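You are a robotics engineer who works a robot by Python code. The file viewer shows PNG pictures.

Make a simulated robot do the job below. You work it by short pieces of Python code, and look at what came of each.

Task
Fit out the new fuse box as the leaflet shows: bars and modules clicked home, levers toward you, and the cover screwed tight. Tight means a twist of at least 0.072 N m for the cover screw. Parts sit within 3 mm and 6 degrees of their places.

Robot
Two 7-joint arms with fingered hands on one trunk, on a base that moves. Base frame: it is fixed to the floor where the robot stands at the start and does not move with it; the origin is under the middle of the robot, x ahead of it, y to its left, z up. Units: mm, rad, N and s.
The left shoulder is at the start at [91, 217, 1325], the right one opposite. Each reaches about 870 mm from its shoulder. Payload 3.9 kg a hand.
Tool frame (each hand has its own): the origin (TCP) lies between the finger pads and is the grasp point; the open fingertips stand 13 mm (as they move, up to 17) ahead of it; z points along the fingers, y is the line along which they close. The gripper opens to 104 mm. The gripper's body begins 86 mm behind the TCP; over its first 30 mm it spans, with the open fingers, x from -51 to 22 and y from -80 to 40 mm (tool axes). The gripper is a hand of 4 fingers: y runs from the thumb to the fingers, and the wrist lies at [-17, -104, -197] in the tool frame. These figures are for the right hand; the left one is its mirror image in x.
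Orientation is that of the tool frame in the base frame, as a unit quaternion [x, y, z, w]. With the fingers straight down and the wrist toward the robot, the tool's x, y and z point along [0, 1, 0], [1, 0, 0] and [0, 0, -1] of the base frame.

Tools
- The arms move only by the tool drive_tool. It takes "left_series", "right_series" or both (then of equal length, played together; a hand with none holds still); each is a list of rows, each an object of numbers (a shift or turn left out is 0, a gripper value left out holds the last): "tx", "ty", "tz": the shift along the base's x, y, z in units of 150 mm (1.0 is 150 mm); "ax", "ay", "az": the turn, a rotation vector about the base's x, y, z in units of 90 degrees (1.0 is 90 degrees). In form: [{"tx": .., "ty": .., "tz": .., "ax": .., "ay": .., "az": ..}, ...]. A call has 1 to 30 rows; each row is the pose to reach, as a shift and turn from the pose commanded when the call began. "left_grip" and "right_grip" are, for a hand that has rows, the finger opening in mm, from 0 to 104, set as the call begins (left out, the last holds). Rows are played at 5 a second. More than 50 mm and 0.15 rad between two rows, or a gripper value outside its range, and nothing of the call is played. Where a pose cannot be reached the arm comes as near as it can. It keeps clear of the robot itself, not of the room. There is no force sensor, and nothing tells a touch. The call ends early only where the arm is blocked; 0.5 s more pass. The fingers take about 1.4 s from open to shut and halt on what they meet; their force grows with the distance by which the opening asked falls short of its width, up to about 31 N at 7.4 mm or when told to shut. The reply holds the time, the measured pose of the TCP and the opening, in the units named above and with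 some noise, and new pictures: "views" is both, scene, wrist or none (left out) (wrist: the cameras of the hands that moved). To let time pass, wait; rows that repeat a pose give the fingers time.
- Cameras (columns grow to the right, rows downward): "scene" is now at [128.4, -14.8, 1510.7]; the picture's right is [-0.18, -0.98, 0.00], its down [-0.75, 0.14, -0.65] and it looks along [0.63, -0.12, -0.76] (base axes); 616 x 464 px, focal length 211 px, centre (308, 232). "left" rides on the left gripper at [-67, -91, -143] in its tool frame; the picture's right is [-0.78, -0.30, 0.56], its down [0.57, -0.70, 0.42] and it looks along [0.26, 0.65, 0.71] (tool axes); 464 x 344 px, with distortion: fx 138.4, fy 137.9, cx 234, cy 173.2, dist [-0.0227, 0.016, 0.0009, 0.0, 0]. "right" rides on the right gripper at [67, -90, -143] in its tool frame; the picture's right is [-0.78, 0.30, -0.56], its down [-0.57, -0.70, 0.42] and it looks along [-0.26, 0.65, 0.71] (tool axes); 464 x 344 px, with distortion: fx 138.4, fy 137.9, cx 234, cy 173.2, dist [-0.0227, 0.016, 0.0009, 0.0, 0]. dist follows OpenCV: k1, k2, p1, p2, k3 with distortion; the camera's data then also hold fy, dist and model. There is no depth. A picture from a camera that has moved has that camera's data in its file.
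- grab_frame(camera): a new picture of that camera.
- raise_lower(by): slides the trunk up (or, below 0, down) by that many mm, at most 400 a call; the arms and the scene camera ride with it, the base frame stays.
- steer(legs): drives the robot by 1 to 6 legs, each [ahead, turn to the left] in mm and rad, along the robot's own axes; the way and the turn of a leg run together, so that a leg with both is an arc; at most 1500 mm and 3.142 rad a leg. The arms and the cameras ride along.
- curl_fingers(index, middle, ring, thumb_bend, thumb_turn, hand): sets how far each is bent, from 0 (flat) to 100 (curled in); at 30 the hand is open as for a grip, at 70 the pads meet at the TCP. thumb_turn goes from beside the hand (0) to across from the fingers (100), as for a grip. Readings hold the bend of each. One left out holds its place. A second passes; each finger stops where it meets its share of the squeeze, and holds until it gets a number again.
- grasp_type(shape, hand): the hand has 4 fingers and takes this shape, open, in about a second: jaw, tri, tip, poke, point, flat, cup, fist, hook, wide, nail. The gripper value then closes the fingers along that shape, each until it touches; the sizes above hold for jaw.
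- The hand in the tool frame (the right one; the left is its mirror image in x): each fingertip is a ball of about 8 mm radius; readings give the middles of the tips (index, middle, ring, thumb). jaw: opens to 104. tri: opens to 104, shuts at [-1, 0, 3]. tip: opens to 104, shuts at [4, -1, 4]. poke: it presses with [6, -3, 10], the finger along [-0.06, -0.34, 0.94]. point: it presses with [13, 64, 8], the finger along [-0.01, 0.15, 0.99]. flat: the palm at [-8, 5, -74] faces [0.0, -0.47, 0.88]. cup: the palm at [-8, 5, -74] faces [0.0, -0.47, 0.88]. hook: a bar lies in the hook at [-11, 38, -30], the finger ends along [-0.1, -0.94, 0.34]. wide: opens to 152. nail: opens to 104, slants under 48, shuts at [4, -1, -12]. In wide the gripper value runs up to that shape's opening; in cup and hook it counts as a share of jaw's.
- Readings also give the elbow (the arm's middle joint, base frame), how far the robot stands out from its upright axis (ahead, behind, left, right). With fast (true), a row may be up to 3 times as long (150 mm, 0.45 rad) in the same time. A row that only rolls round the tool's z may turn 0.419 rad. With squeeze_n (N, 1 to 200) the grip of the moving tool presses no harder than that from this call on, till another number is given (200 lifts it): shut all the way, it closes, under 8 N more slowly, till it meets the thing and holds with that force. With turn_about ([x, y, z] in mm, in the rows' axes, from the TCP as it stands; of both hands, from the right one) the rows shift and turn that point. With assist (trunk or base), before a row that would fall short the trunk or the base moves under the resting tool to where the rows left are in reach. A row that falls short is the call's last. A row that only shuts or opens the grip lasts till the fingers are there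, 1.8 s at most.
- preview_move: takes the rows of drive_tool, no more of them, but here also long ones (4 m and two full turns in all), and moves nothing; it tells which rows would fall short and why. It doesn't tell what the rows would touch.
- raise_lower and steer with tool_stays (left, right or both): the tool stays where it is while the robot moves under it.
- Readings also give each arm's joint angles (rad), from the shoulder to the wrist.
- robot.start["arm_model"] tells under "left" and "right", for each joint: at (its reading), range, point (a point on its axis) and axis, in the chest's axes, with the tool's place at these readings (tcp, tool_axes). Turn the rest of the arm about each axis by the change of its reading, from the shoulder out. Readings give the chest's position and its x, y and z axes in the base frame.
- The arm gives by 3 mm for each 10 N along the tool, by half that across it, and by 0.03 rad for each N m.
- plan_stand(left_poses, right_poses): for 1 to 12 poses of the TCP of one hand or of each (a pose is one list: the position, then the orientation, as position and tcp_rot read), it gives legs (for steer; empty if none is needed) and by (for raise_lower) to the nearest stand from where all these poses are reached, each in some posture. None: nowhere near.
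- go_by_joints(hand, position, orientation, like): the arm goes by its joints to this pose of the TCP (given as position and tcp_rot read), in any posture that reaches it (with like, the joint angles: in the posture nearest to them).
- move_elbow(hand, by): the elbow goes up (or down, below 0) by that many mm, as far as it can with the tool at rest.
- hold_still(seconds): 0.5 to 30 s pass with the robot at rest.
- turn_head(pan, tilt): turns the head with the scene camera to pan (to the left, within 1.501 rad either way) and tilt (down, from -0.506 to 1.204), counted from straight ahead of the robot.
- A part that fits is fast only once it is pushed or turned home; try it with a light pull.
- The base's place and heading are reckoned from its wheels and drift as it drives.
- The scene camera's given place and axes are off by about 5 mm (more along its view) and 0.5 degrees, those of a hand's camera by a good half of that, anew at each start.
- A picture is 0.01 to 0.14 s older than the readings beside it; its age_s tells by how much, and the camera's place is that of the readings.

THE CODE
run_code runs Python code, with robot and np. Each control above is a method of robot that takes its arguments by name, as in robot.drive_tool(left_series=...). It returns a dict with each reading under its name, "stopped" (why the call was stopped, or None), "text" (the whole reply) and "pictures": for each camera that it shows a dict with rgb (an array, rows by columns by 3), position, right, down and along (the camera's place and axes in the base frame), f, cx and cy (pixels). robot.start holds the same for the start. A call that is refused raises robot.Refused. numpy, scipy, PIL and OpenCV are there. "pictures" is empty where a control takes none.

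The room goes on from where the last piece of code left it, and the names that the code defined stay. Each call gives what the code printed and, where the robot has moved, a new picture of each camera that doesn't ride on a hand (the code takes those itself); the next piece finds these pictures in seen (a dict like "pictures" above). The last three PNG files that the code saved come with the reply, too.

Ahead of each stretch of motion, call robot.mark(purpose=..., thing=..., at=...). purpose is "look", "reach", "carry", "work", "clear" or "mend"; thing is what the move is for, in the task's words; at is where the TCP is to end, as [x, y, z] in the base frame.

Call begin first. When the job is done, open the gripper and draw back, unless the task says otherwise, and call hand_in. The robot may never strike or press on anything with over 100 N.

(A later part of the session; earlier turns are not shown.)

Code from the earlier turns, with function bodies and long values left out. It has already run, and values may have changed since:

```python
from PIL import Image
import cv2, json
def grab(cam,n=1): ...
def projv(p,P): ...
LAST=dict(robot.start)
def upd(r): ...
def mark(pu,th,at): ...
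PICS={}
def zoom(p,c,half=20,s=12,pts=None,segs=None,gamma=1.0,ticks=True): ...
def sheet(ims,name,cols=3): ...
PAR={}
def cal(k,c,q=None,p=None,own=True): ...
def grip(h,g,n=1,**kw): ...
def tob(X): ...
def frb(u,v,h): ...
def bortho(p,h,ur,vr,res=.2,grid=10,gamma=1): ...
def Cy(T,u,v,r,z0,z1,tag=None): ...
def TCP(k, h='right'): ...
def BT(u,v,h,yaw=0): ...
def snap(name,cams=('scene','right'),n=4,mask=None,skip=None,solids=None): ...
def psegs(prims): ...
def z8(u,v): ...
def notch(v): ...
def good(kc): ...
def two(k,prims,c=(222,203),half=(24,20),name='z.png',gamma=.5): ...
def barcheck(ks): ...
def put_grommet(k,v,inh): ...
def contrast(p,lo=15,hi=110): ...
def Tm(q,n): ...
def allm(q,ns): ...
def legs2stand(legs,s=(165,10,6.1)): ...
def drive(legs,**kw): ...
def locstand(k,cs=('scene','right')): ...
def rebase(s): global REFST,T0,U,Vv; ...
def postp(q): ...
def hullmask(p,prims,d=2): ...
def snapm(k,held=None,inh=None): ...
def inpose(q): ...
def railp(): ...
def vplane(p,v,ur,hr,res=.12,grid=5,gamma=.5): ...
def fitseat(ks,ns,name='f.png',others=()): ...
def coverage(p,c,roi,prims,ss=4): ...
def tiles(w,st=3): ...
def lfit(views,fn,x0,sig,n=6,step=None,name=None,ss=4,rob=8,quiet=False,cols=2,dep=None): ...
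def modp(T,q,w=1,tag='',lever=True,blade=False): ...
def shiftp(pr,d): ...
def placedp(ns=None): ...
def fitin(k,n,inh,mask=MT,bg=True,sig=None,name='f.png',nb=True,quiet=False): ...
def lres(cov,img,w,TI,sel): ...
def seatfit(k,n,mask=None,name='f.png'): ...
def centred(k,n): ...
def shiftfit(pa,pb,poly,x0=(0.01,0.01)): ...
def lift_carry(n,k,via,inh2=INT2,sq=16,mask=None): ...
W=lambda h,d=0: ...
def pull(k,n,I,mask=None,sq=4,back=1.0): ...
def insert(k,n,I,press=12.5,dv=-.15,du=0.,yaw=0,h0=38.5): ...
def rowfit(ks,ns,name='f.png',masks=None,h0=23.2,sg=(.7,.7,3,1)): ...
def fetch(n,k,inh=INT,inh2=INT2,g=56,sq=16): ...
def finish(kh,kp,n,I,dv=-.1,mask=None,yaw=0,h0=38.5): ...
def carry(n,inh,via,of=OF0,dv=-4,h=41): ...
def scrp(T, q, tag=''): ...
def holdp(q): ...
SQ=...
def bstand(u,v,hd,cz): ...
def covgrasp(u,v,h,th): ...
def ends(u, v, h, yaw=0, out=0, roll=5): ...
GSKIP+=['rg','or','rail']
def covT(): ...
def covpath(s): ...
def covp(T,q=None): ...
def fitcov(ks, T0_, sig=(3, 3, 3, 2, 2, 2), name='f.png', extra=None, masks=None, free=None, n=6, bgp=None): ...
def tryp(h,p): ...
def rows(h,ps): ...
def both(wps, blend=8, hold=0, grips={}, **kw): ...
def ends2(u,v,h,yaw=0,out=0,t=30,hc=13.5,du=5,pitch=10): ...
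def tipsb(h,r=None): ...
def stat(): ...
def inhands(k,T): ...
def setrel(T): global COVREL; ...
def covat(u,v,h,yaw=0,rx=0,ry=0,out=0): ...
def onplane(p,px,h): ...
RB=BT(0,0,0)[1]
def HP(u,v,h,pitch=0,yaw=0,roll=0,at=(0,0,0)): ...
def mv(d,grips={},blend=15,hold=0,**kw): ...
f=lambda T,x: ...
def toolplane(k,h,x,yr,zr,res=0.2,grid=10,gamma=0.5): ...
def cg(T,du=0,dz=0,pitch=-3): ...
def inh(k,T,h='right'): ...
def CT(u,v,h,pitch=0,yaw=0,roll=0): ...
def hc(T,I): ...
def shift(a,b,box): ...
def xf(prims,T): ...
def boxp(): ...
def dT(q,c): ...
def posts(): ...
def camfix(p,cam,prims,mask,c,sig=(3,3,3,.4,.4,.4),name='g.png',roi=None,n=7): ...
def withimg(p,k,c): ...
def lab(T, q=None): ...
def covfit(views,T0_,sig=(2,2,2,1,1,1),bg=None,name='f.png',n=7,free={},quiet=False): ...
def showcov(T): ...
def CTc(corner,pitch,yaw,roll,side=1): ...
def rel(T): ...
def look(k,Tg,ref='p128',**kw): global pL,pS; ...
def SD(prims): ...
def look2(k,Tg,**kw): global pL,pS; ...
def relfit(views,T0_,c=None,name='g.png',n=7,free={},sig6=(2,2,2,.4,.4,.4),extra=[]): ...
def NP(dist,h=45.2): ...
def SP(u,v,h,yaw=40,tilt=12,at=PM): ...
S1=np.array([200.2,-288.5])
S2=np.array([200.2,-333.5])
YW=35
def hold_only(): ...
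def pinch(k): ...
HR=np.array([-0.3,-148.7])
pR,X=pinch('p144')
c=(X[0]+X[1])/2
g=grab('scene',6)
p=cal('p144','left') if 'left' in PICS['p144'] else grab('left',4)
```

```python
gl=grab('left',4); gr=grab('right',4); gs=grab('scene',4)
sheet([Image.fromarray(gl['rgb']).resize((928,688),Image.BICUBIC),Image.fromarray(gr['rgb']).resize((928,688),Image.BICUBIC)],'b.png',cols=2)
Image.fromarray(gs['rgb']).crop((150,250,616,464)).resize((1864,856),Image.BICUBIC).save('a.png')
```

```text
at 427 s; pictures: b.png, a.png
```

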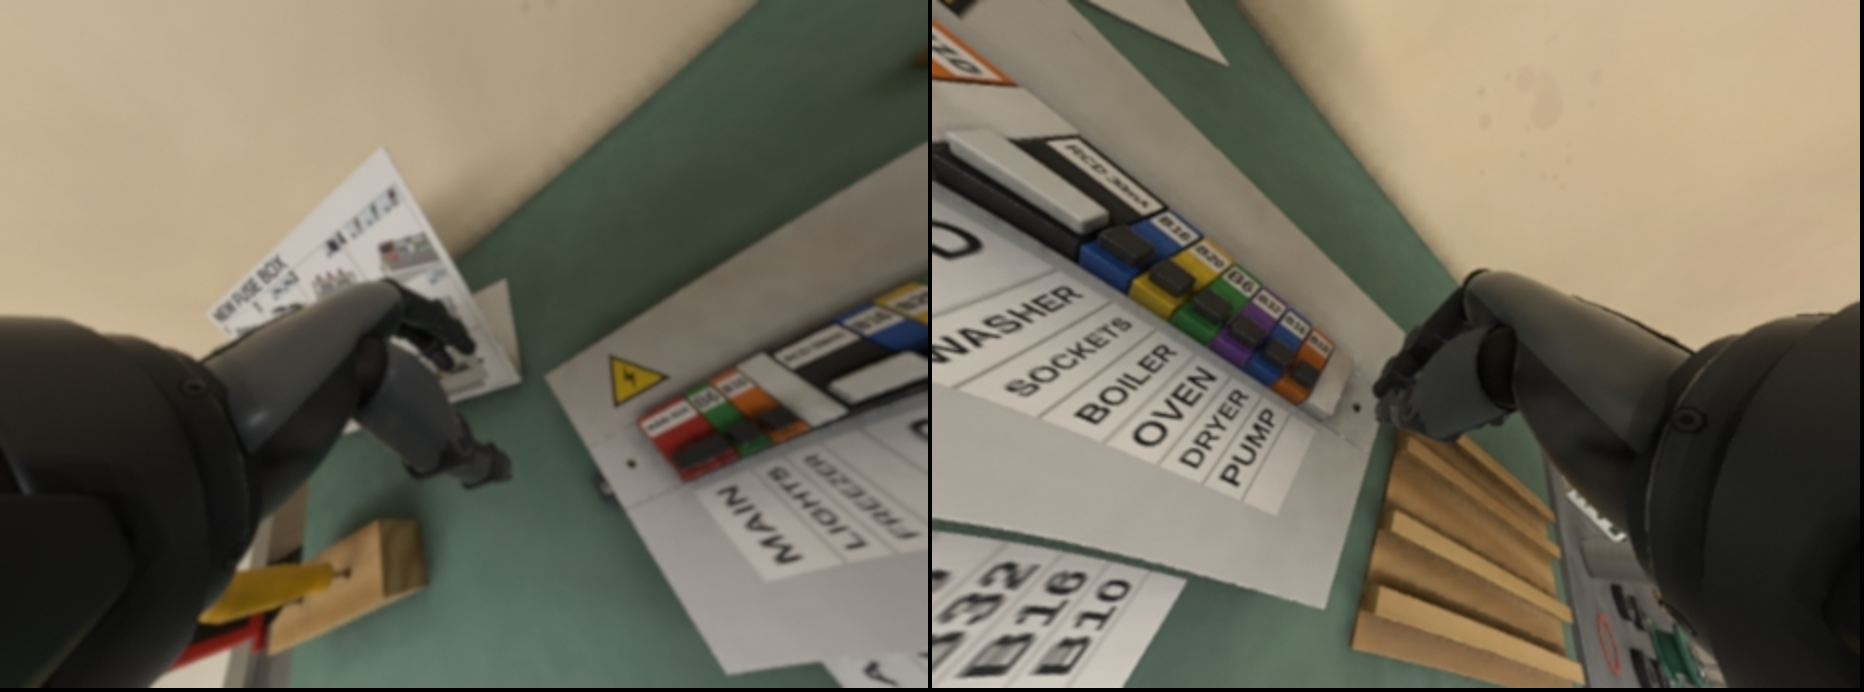

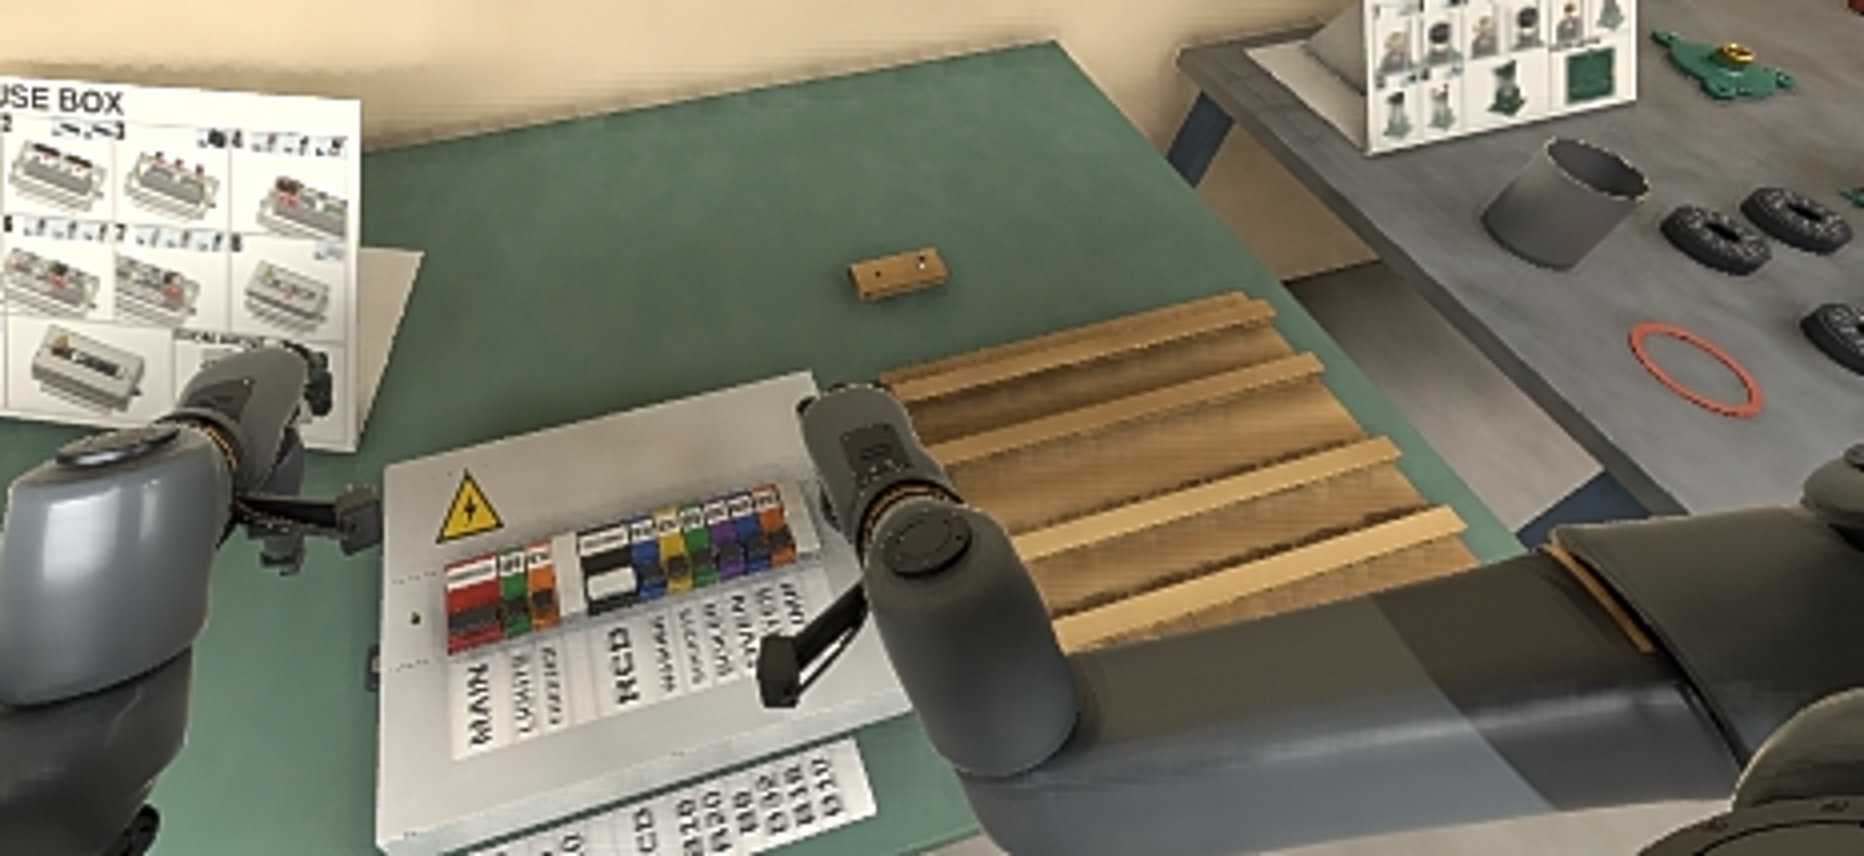

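```python
tg=HP(150,-270,130,10,0)
mark('mend','cover screw',tg[0])
mv({'right':[(SP(5,-155,120,YW),20),(tg,35)]},grips={'right':40},blend=10)
snap('p145',cams=('scene','right'),skip=GSKIP+['cov','win'])
pR=cal('p145','right')
Image.fromarray(pR['rgb']).resize((1392,1032),Image.BICUBIC).save('a.png')
```

```text
right t 429.3 pos [ 727.5 -359.9  970.5] err [-0.2  -4.57 -1.59] roterr [-0.13 -0.18  0.34] grip 40.2 q [0.674, 1.485, -1.342, 1.939, 0.721, -0.639, 1.138] elb [414.2, -547.9, 1367.2]
right dev [ 0.4 -0.4  0.8] tips [[176.1, -261.4, 121.9], [155.1, -280.9, 176.3], [152.9, -300.1, 185.2], [121.4, -270.9, 132.5]]
at 429 s; pictures: scene, a.png
```

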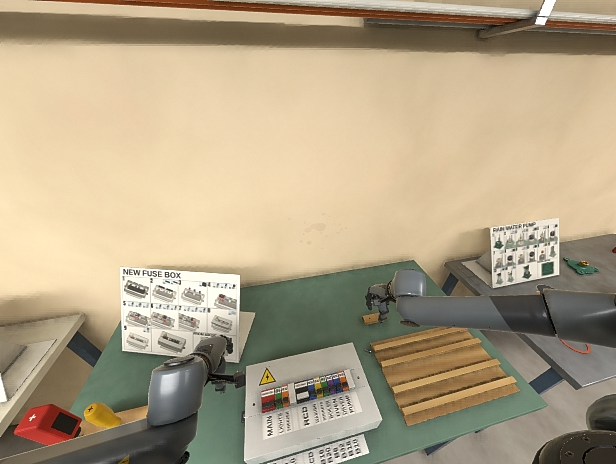

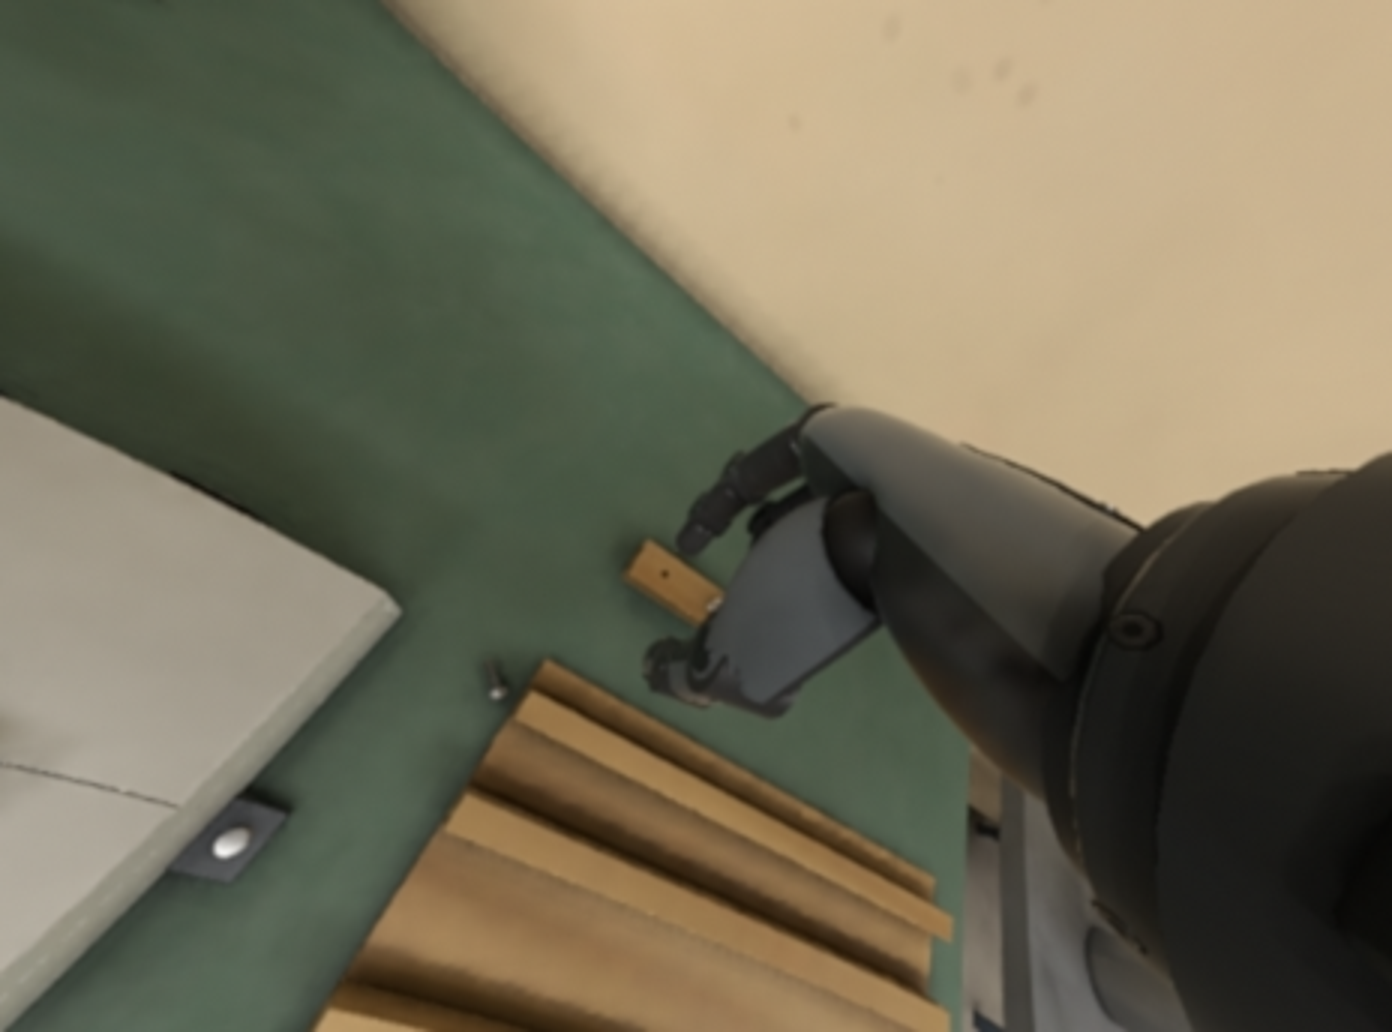

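```python
print(onplane(pR,(165.7,230.3),4.2).round(1),onplane(pR,(163.3,221),2).round(1))
pS=cal('p145','scene')
sheet([bortho(pR,3,(60,140),(-275,-195),res=0.1),bortho(pS,3,(60,140),(-275,-195),res=0.1)],'a.png',cols=2)
for px in ((547/3,659/3),(530/3,690/3),(516/3,718/3),(470/3,790/3),(445/3,826/3)): print([onplane(pR,px,h).round(0).tolist() for h in (6,22)])
print(TPAR if 'TPAR' in globals() else '', {k:round(PAR[k],1) for k in ('tu0','tu1','tv0','tv1','tyaw')})
sheet([zoom(pR,(175,235),half=30,s=14,gamma=0.8,ticks=True)],'b.png',cols=1)
```

```text
[  87.4 -236.5    4.2] [  98.1 -224.4    2. ]
[[114.0, -251.0, 6.0], [113.0, -248.0, 22.0]]
[[96.0, -252.0, 6.0], [95.0, -249.0, 22.0]]
[[80.0, -254.0, 6.0], [80.0, -251.0, 22.0]]
[[42.0, -253.0, 6.0], [45.0, -250.0, 22.0]]
[[26.0, -252.0, 6.0], [29.0, -249.0, 22.0]]
 {'tu0': np.float64(-159.0), 'tu1': np.float64(478.8), 'tv0': np.float64(-678.0), 'tv1': np.float64(681.4), 'tyaw': np.float64(6.4)}
at 429 s; pictures: a.png, b.png
```

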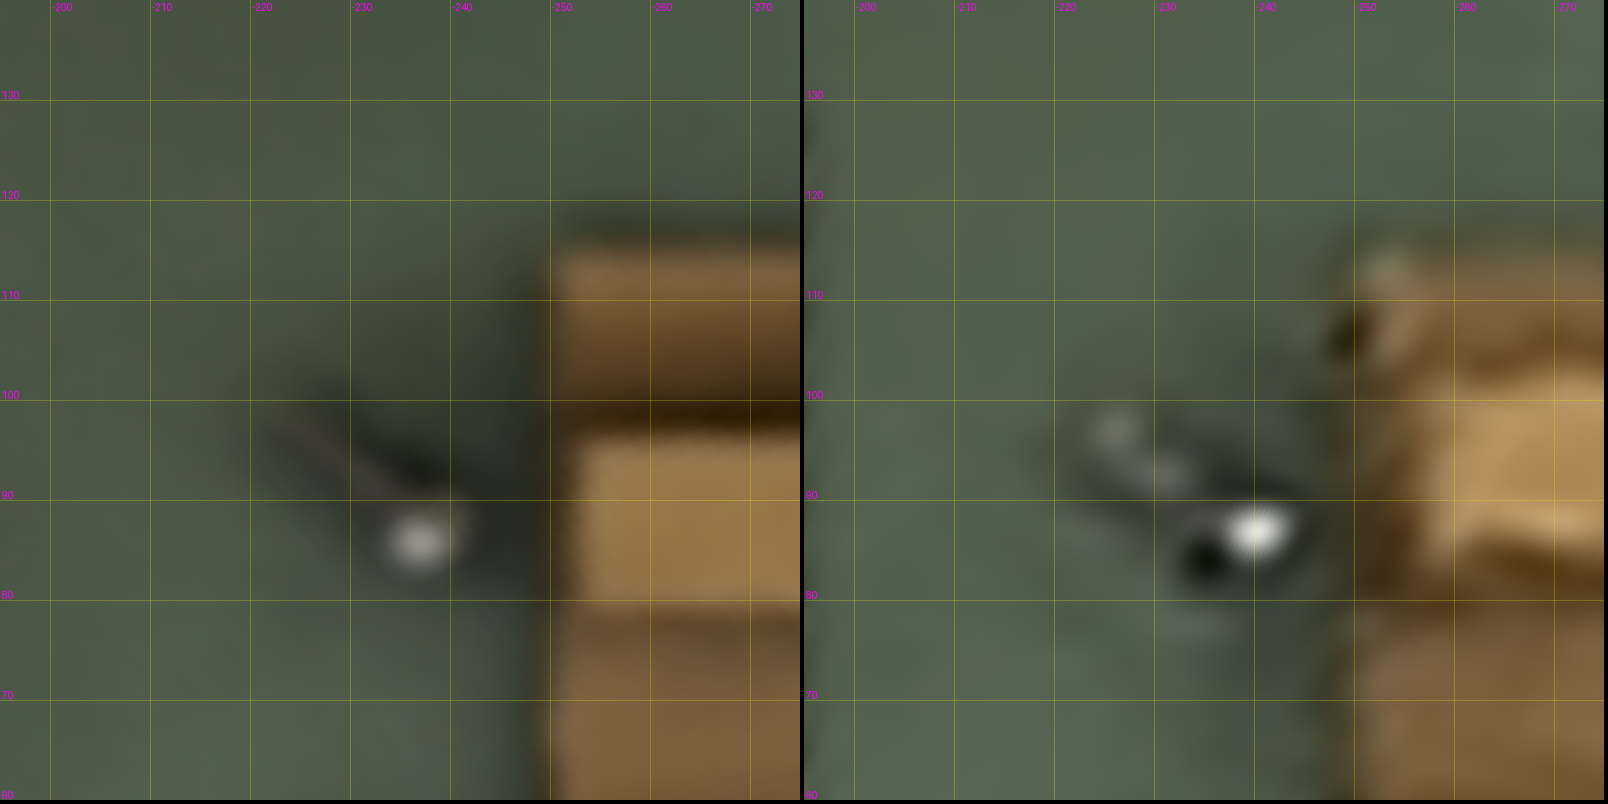

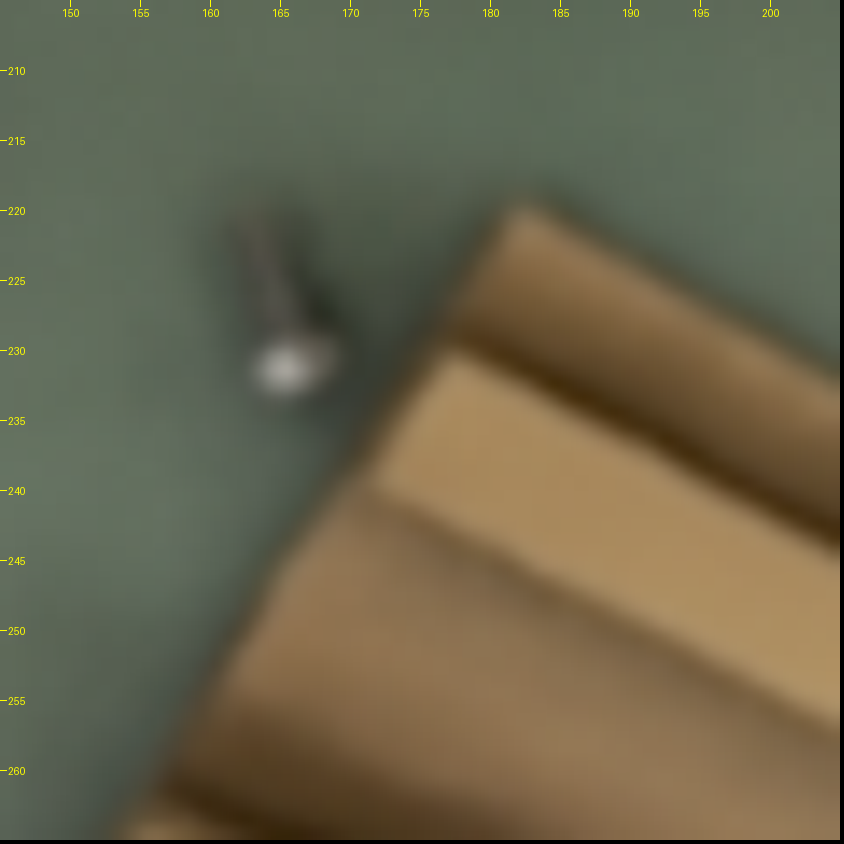

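```python
tg=HP(S2[0],S2[1],62,0,5,0,at=(4,-1,-3))
mark('reach','cover screw',tg[0])
mv({'right':[(tg,30)]},blend=4)
upd(robot.grasp_type(shape='nail',hand='right'))
print(LAST['right_grip_width'],LAST['right_bend'],LAST['right_fingertips'])
grip('right',18,5)
print(LAST['right_grip_width'],LAST['right_bend'],LAST['right_fingertips'])
snap('p146',cams=('scene','right','left'),skip=GSKIP+['cov','win'])
pR=cal('p146','right')
sheet([zoom(pR,(230,195),half=55,s=8,gamma=0.6,ticks=False),zoom(PICS['p146']['scene'],(385,305),half=40,s=11,gamma=0.7,ticks=False)],'a.png',cols=2)
```

```text
right t 430.5 pos [ 786.7 -421.4  897.8] err [ 0.24 -4.86 -3.29] roterr [0.   0.   0.35] grip 40.2 q [0.527, 1.286, -1.293, 1.48, 0.517, -0.251, 1.084] elb [418.8, -531.7, 1308.2]
right dev [ 0.8 -0.8 -0.9] tips [[228.3, -326.8, 53.7], [200.1, -349.0, 103.7], [198.2, -368.5, 112.0], [173.7, -341.1, 54.8]]
98.2 [32.0, 93.0, 95.0, 15.0, 97.0] [[12.1, 57.1, 2.8], [-10.6, -3.2, -45.6], [-29.8, -6.9, -53.9], [0.0, -60.0, 1.4]]
right t 434.3 pos [ 785.5 -420.6  898.5] err [-0.96 -4.06 -2.59] roterr [-0.07 -0.09  0.35] grip 18.0 q [0.524, 1.283, -1.29, 1.48, 0.511, -0.253, 1.087] elb [415.6, -532.0, 1311.0]
18.0 [73.0, 93.0, 95.0, 50.0, 100.0] [[8.4, 14.8, -12.2], [-10.6, -3.2, -45.6], [-29.8, -6.9, -53.9], [1.1, -17.8, -12.1]]
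at 434 s; pictures: scene, a.png
```

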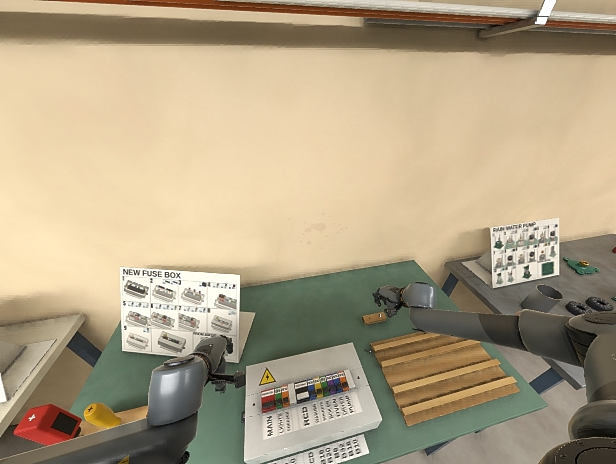

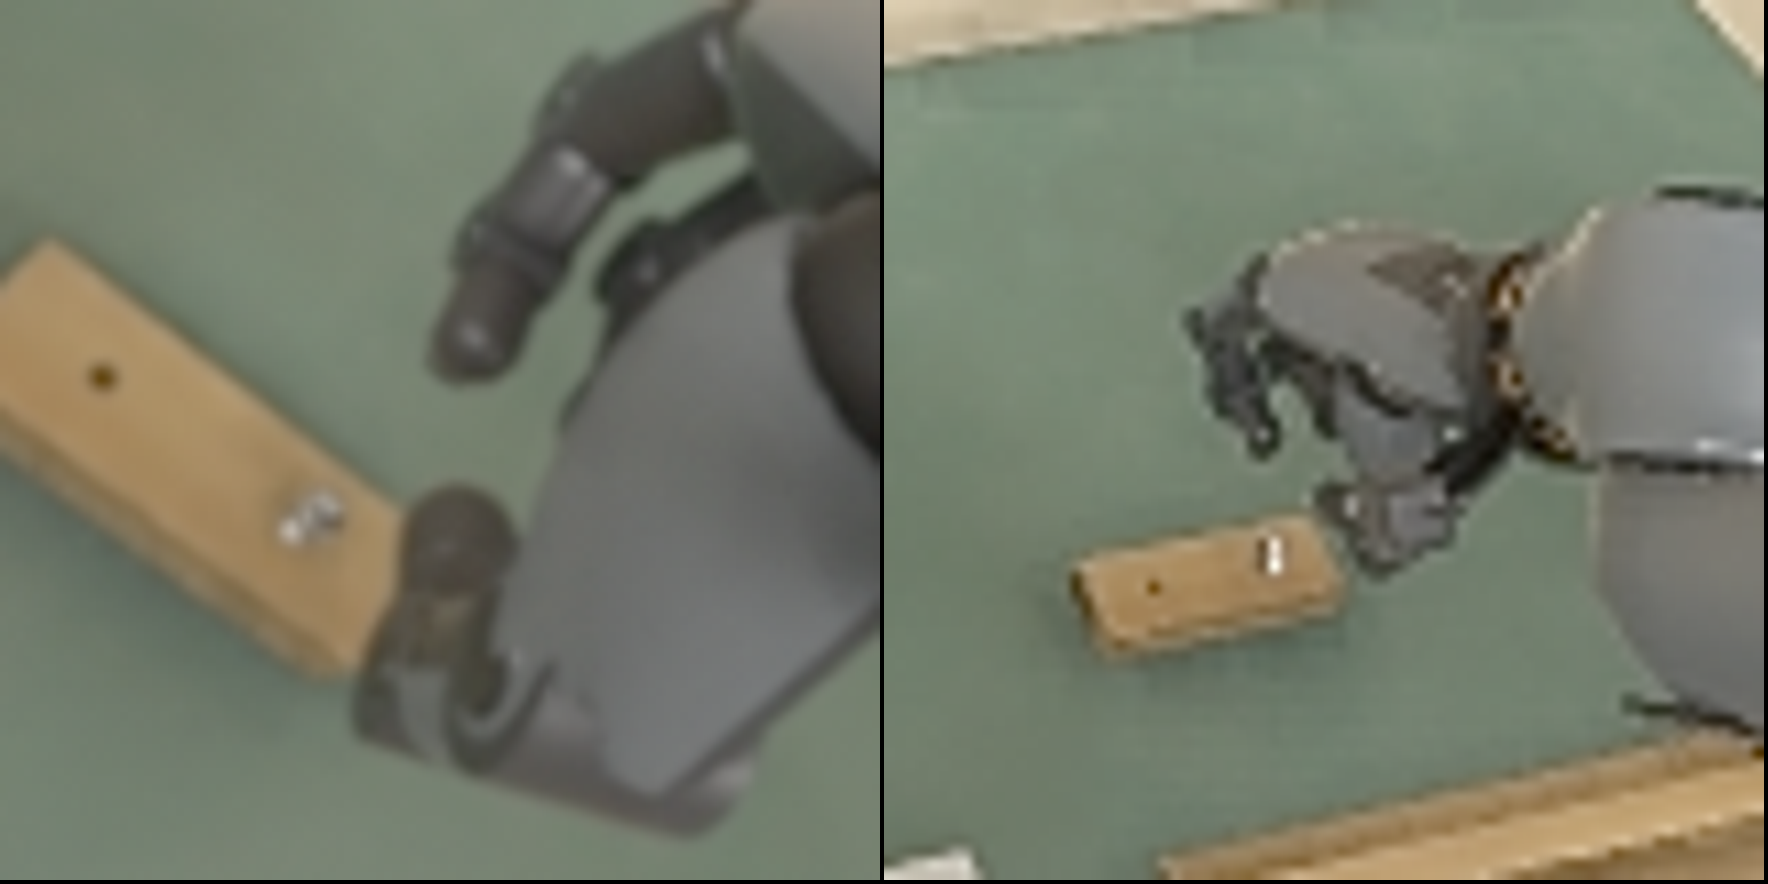

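```python
g=grab('right',12); p=withimg(pR,'p146','right'); p['rgb']=g['rgb']
T=TCP('p146'); tp=np.array(LAST['right_fingertips']); X=[T[0]+T[1]@tp[i] for i in (0,3)]
f=lambda x:T[0]+T[1]@np.array(x,float)
pts=[X[0],X[1]]+[f(tp[0]+np.array([0,-8*np.sin(a),8*np.cos(a)])) for a in np.radians([0,30,60,90,120])]
sheet([zoom(contrast(p,15,120),X[0],half=13,s=30,ticks=False),zoom(contrast(p,15,120),X[0],half=13,s=30,ticks=False,pts=pts),zoom(contrast(p,15,120),X[1],half=13,s=30,ticks=False),zoom(contrast(p,15,120),X[1],half=13,s=30,ticks=False,pts=[X[1]]+[f(tp[3]+np.array([0,8*np.sin(a),8*np.cos(a)])) for a in np.radians([0,30,60,90,120])])],'a.png',cols=2)
```

```text
at 434 s; pictures: a.png
```

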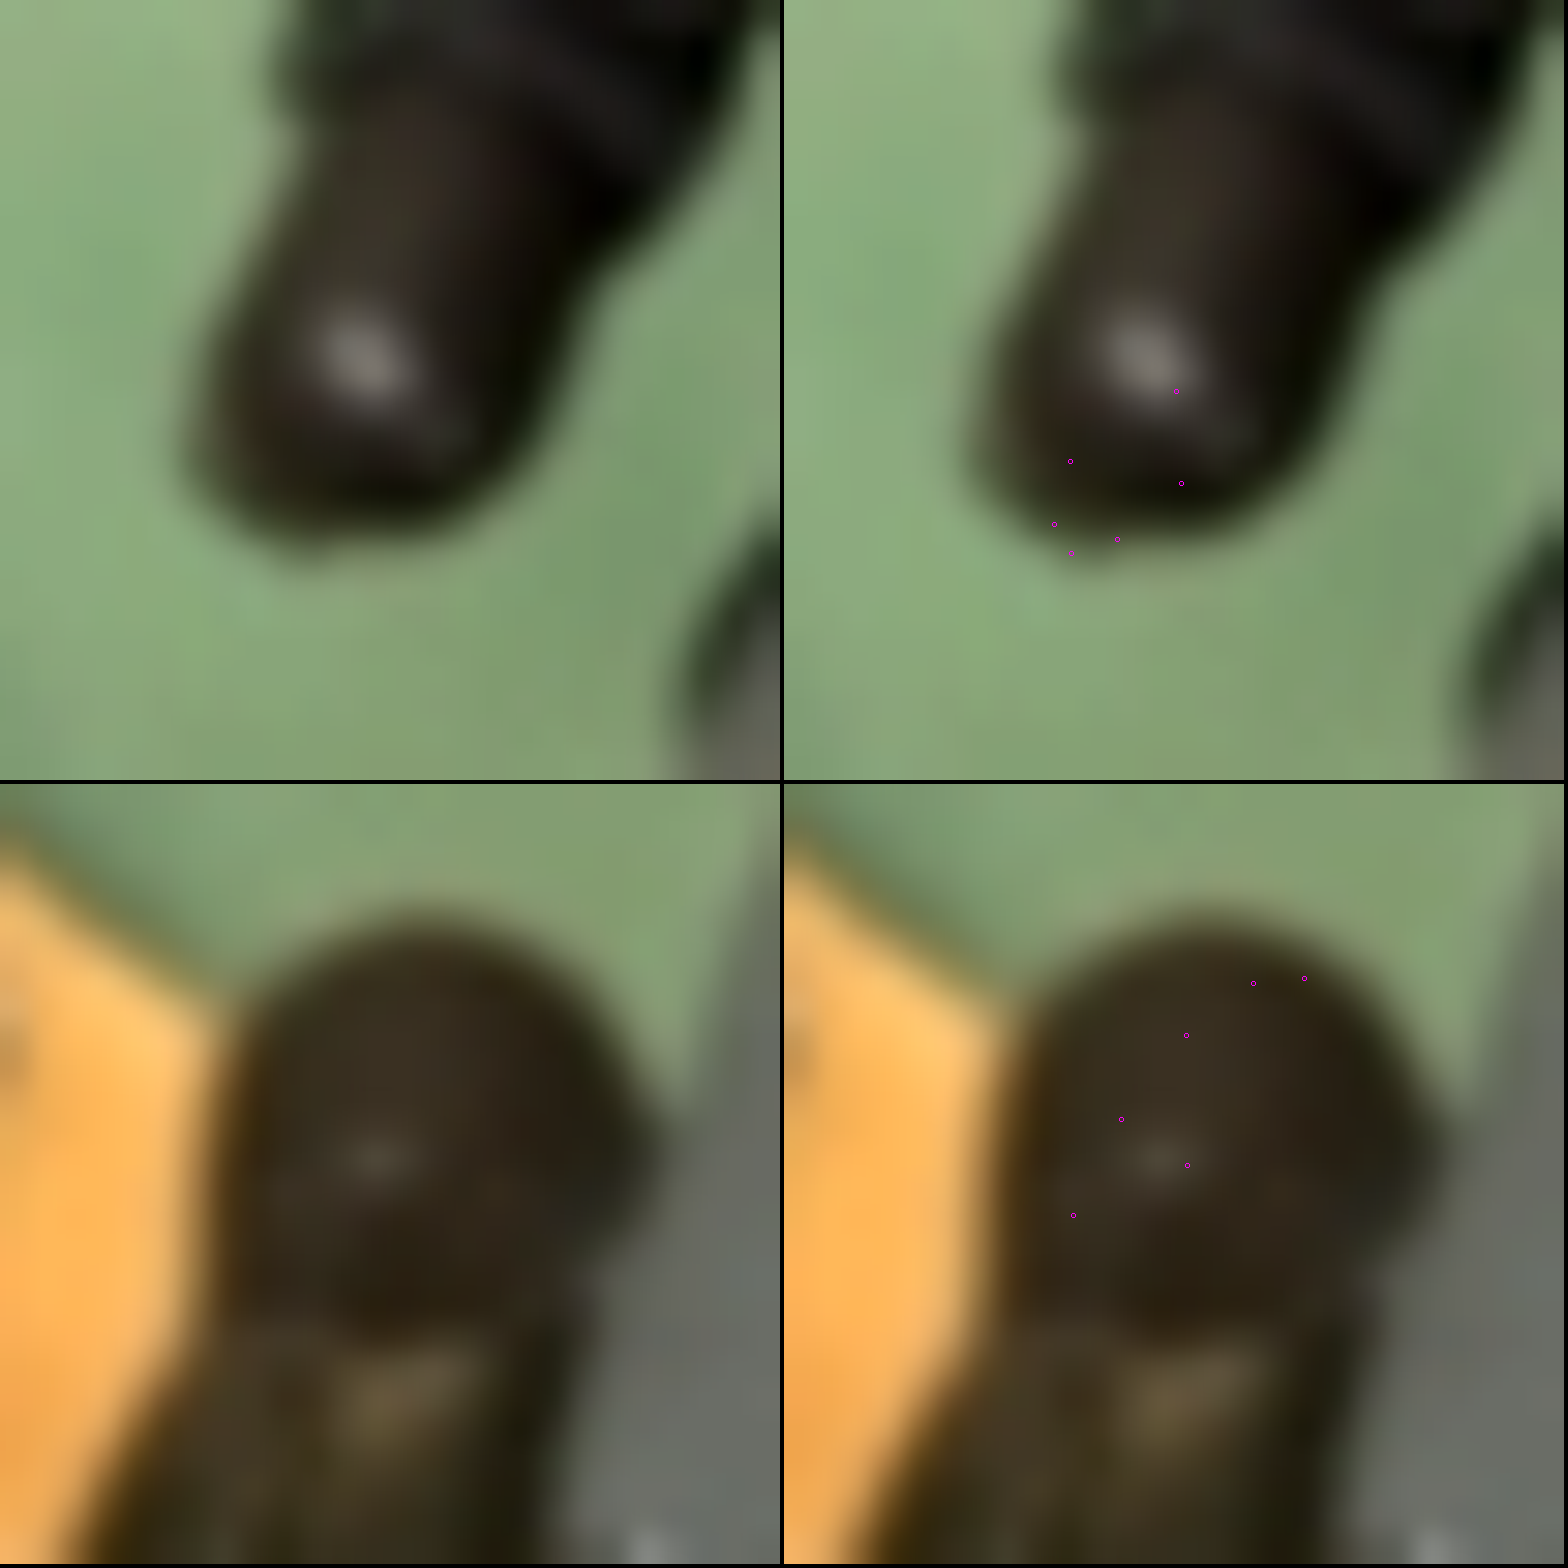

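```python
upd(robot.grasp_type(shape='tip',hand='right'))
mv({'right':[(SP(*S2,48,YW),7),(SP(S2[0]-0.3,S2[1]+0.3,26.5,YW),4)]},grips={'right':20},blend=2,squeeze_n=6)
def hfit(k,c):
    p=cal(k,'right'); T=TCP(k); tp=np.array(PICS[k]['read']['right_fingertips'])
    g=p['rgb'].astype(float); dark=(g.sum(2)<200)&(np.abs(g[...,0]-g[...,2])<22)&(np.abs(g[...,1]-g[...,0])<10)
    mk=cv2.dilate(cv2.morphologyEx(dark.astype(np.uint8),cv2.MORPH_OPEN,np.ones((3,3),np.uint8)),np.ones((5,5),np.uint8))
    cv2.circle(mk,tuple(np.round(projv(p,c)[0]).astype(int)),7,1,-1)
    pr=hold_only()+[Cy(BT(0,0,0),*S1,2.3,10,SQ['hH']+0.05,'ho')]
    p2=camfix(p,'right',pr,mk>0,c,sig=(1,1,1,.1,.1,.1),n=6)
    dP=p2['position']-p['position']; X=[T[0]+dP+T[1]@tp[i] for i in (0,3)]
    print('corr',(RB.T@dP).round(2),'tips',[tob(x).round(1).tolist() for x in X]); return p2,X
pR,X=pinch('p147')
p2,X=hfit('p147',frb(*S2,21))
sheet([zoom(p2,frb(*S2,20),half=28,s=14,ticks=False,gamma=0.7),zoom(p2,frb(*S2,20),half=28,s=14,ticks=False,gamma=0.7,pts=[frb(*S2,15.6),frb(*S2,25)]+X,segs=psegs(hold_only()))],'a.png',cols=2)
```

```text
right t 438.0 pos [ 784.2 -420.1  870.1] err [-0.27 -4.55 -2.53] roterr [0.01 0.08 0.51] grip 19.5 q [0.272, 1.087, -0.993, 1.422, -0.019, -0.511, 1.33] elb [385.8, -517.0, 1242.2]
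right dev [ 0.3 -0.4 -0.1] tips [[218.2, -329.8, 26.9], [191.8, -338.5, 76.8], [186.7, -355.4, 87.9], [181.2, -335.9, 25.8]]
19.5 [[8.2, 17.6, 3.8], [0.6, -19.1, 2.7]] tips [[217.5, -330.3, 27.2], [180.6, -336.4, 26.1]] mid [ 199.1 -333.3   26.6]
u=0.02(0.55), v=-0.37(0.34), h=0.42(0.69), rx=0.00(0.10), ry=-0.00(0.10), rz=-0.01(0.10) rms [0.9] last 0.02
corr [-0.02  0.37 -0.42] tips [[217.5, -329.9, 26.8], [180.5, -336.0, 25.6]]
at 438 s; pictures: scene, g.png, a.png
```

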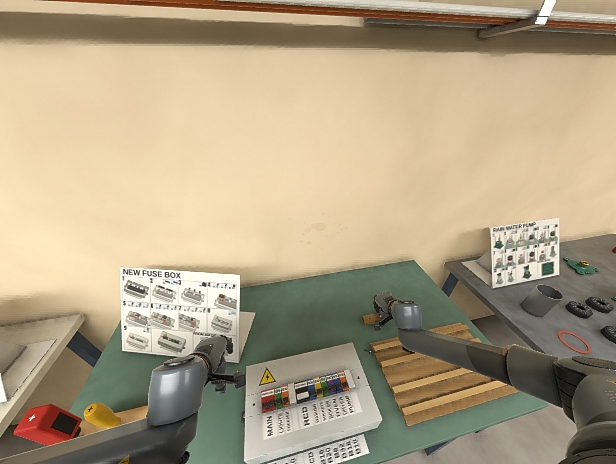

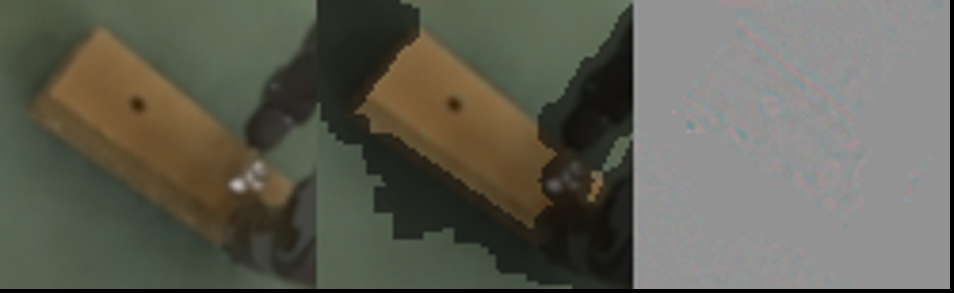

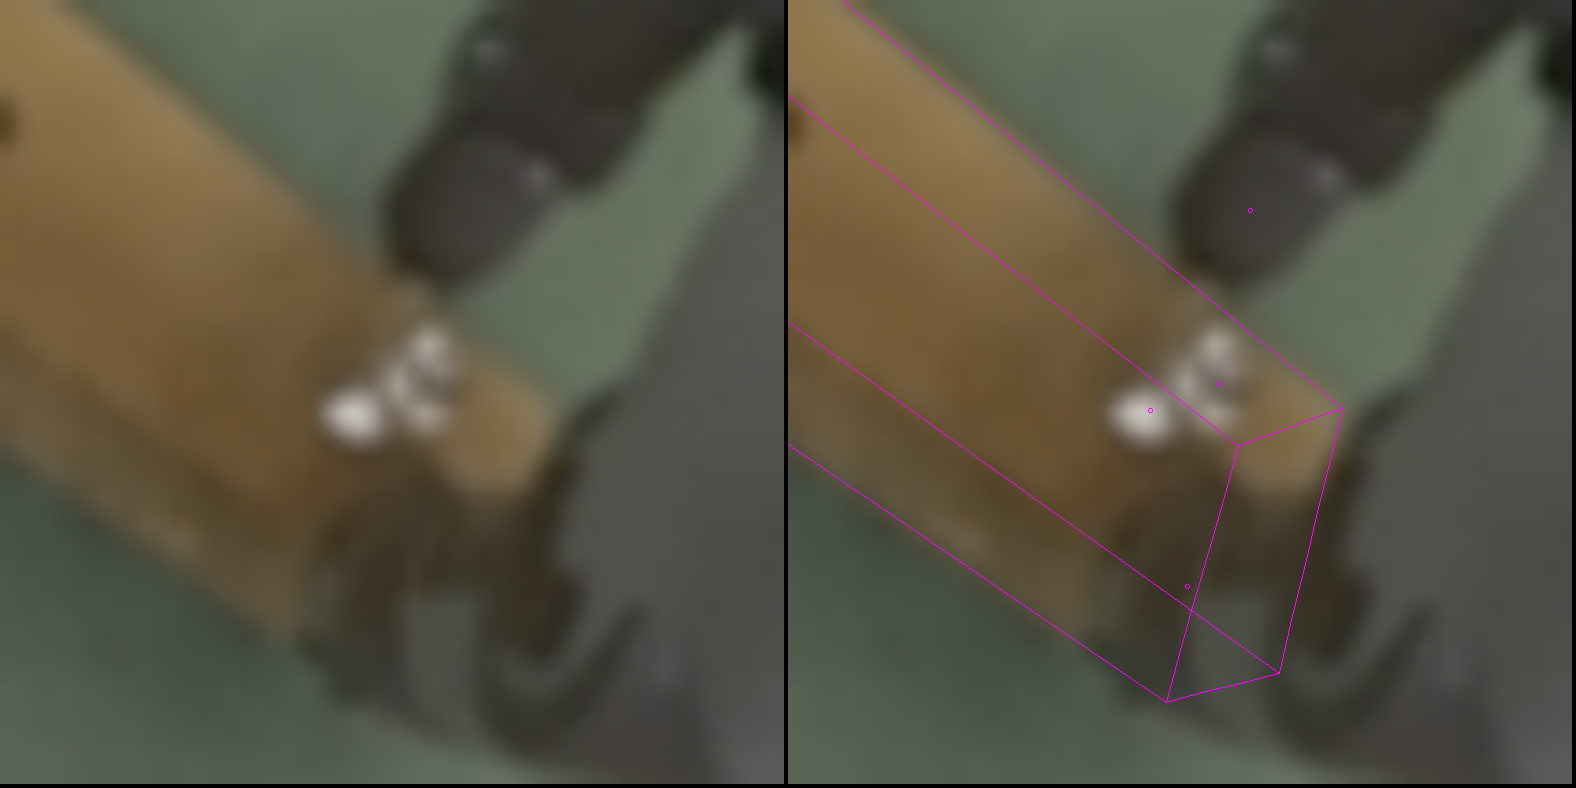

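```python
mv({'right':[(SP(S2[0]+0.1,S2[1]+0.1,25.9,YW),1)]},blend=1)
grip('right',0,5,squeeze_n=6)
pR,X=pinch('p148'); print(LAST['right_bend'])
ims=[zoom(pR,(X[0]+X[1])/2,half=16,s=14,ticks=False,gamma=0.7)]
def zz(k): return zoom(PICS[k]['right'],(226,194),half=16,s=18,ticks=False,gamma=0.7)
sheet([zz('p147'),zz('p148'),zz('p142')],'a.png',cols=3)
```

```text
right t 438.3 pos [ 784.3 -420.1  870.2] err [-0.59 -4.39 -1.83] roterr [0.01 0.08 0.51] grip 19.5 q [0.272, 1.087, -0.993, 1.422, -0.019, -0.511, 1.33] elb [385.8, -517.0, 1242.2]
right dev [-0.  -0.2  0.6] tips [[218.3, -329.8, 27.0], [191.9, -338.5, 76.9], [186.8, -355.4, 88.0], [181.3, -335.9, 25.9]]
right t 440.3 pos [ 784.4 -419.7  870.4] err [-0.49 -3.99 -1.63] roterr [0.01 0.08 0.51] grip 2.2 q [0.272, 1.087, -0.993, 1.422, -0.019, -0.513, 1.33] elb [384.0, -515.8, 1241.2]
2.2 [[6.9, 7.1, 3.6], [-1.6, -11.5, 2.4]] tips [[207.2, -330.8, 26.9], [188.2, -338.3, 27.8]] mid [ 197.7 -334.6   27.3]
[70.0, 99.0, 100.0, 68.0, 100.0]
at 440 s; pictures: scene, a.png
```

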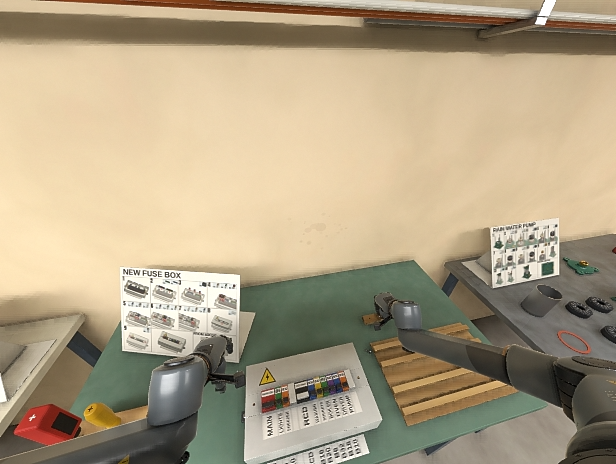

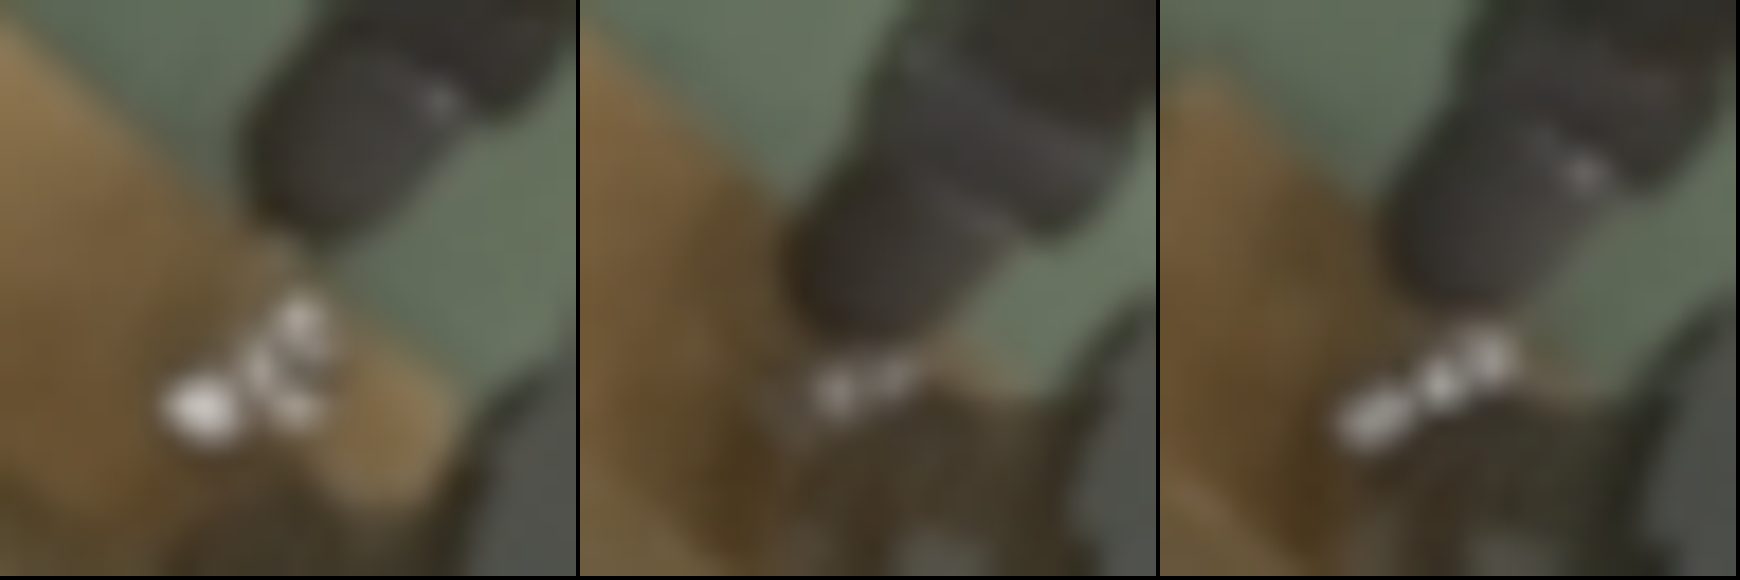

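```python
mv({'right':[(SP(S2[0]+0.5,S2[1]+0.6,25.8,YW),1),(SP(S2[0]+0.5,S2[1]+0.6,24.7,YW),0.4)]},grips={'right':17},blend=1)
pR,X=pinch('p149')
p2,X=hfit('p149',frb(*S2,21))
sheet([zz('p147'),zz('p149'),zoom(p2,frb(*S2,20),half=16,s=18,ticks=False,gamma=0.7,pts=[frb(*S2,15.6),frb(*S2,25)]+X,segs=psegs(hold_only()))],'a.png',cols=3)
```

```text
right t 442.3 pos [ 783.1 -419.5  869.9] err [-2.13 -4.34 -0.93] roterr [0.01 0.08 0.51] grip 17.1 q [0.272, 1.082, -0.993, 1.415, -0.024, -0.51, 1.332] elb [388.6, -516.0, 1241.3]
right dev [-1.5  0.   1.5] tips [[215.2, -328.8, 26.4], [190.3, -338.0, 77.1], [185.5, -354.9, 87.9], [181.4, -336.8, 25.5]]
17.1 [[8.4, 15.6, 3.9], [-0.9, -17.9, 3.2]] tips [[214.9, -329.0, 25.8], [181.1, -337.0, 24.9]] mid [ 198.  -333.    25.3]
u=-0.07(0.56), v=0.06(0.35), h=-0.02(0.69), rx=0.00(0.10), ry=-0.01(0.10), rz=-0.00(0.10) rms [0.9] last 0.03
corr [ 0.08 -0.06  0.03] tips [[215.0, -329.1, 25.8], [181.2, -337.0, 24.9]]
at 442 s; pictures: scene, g.png, a.png
```

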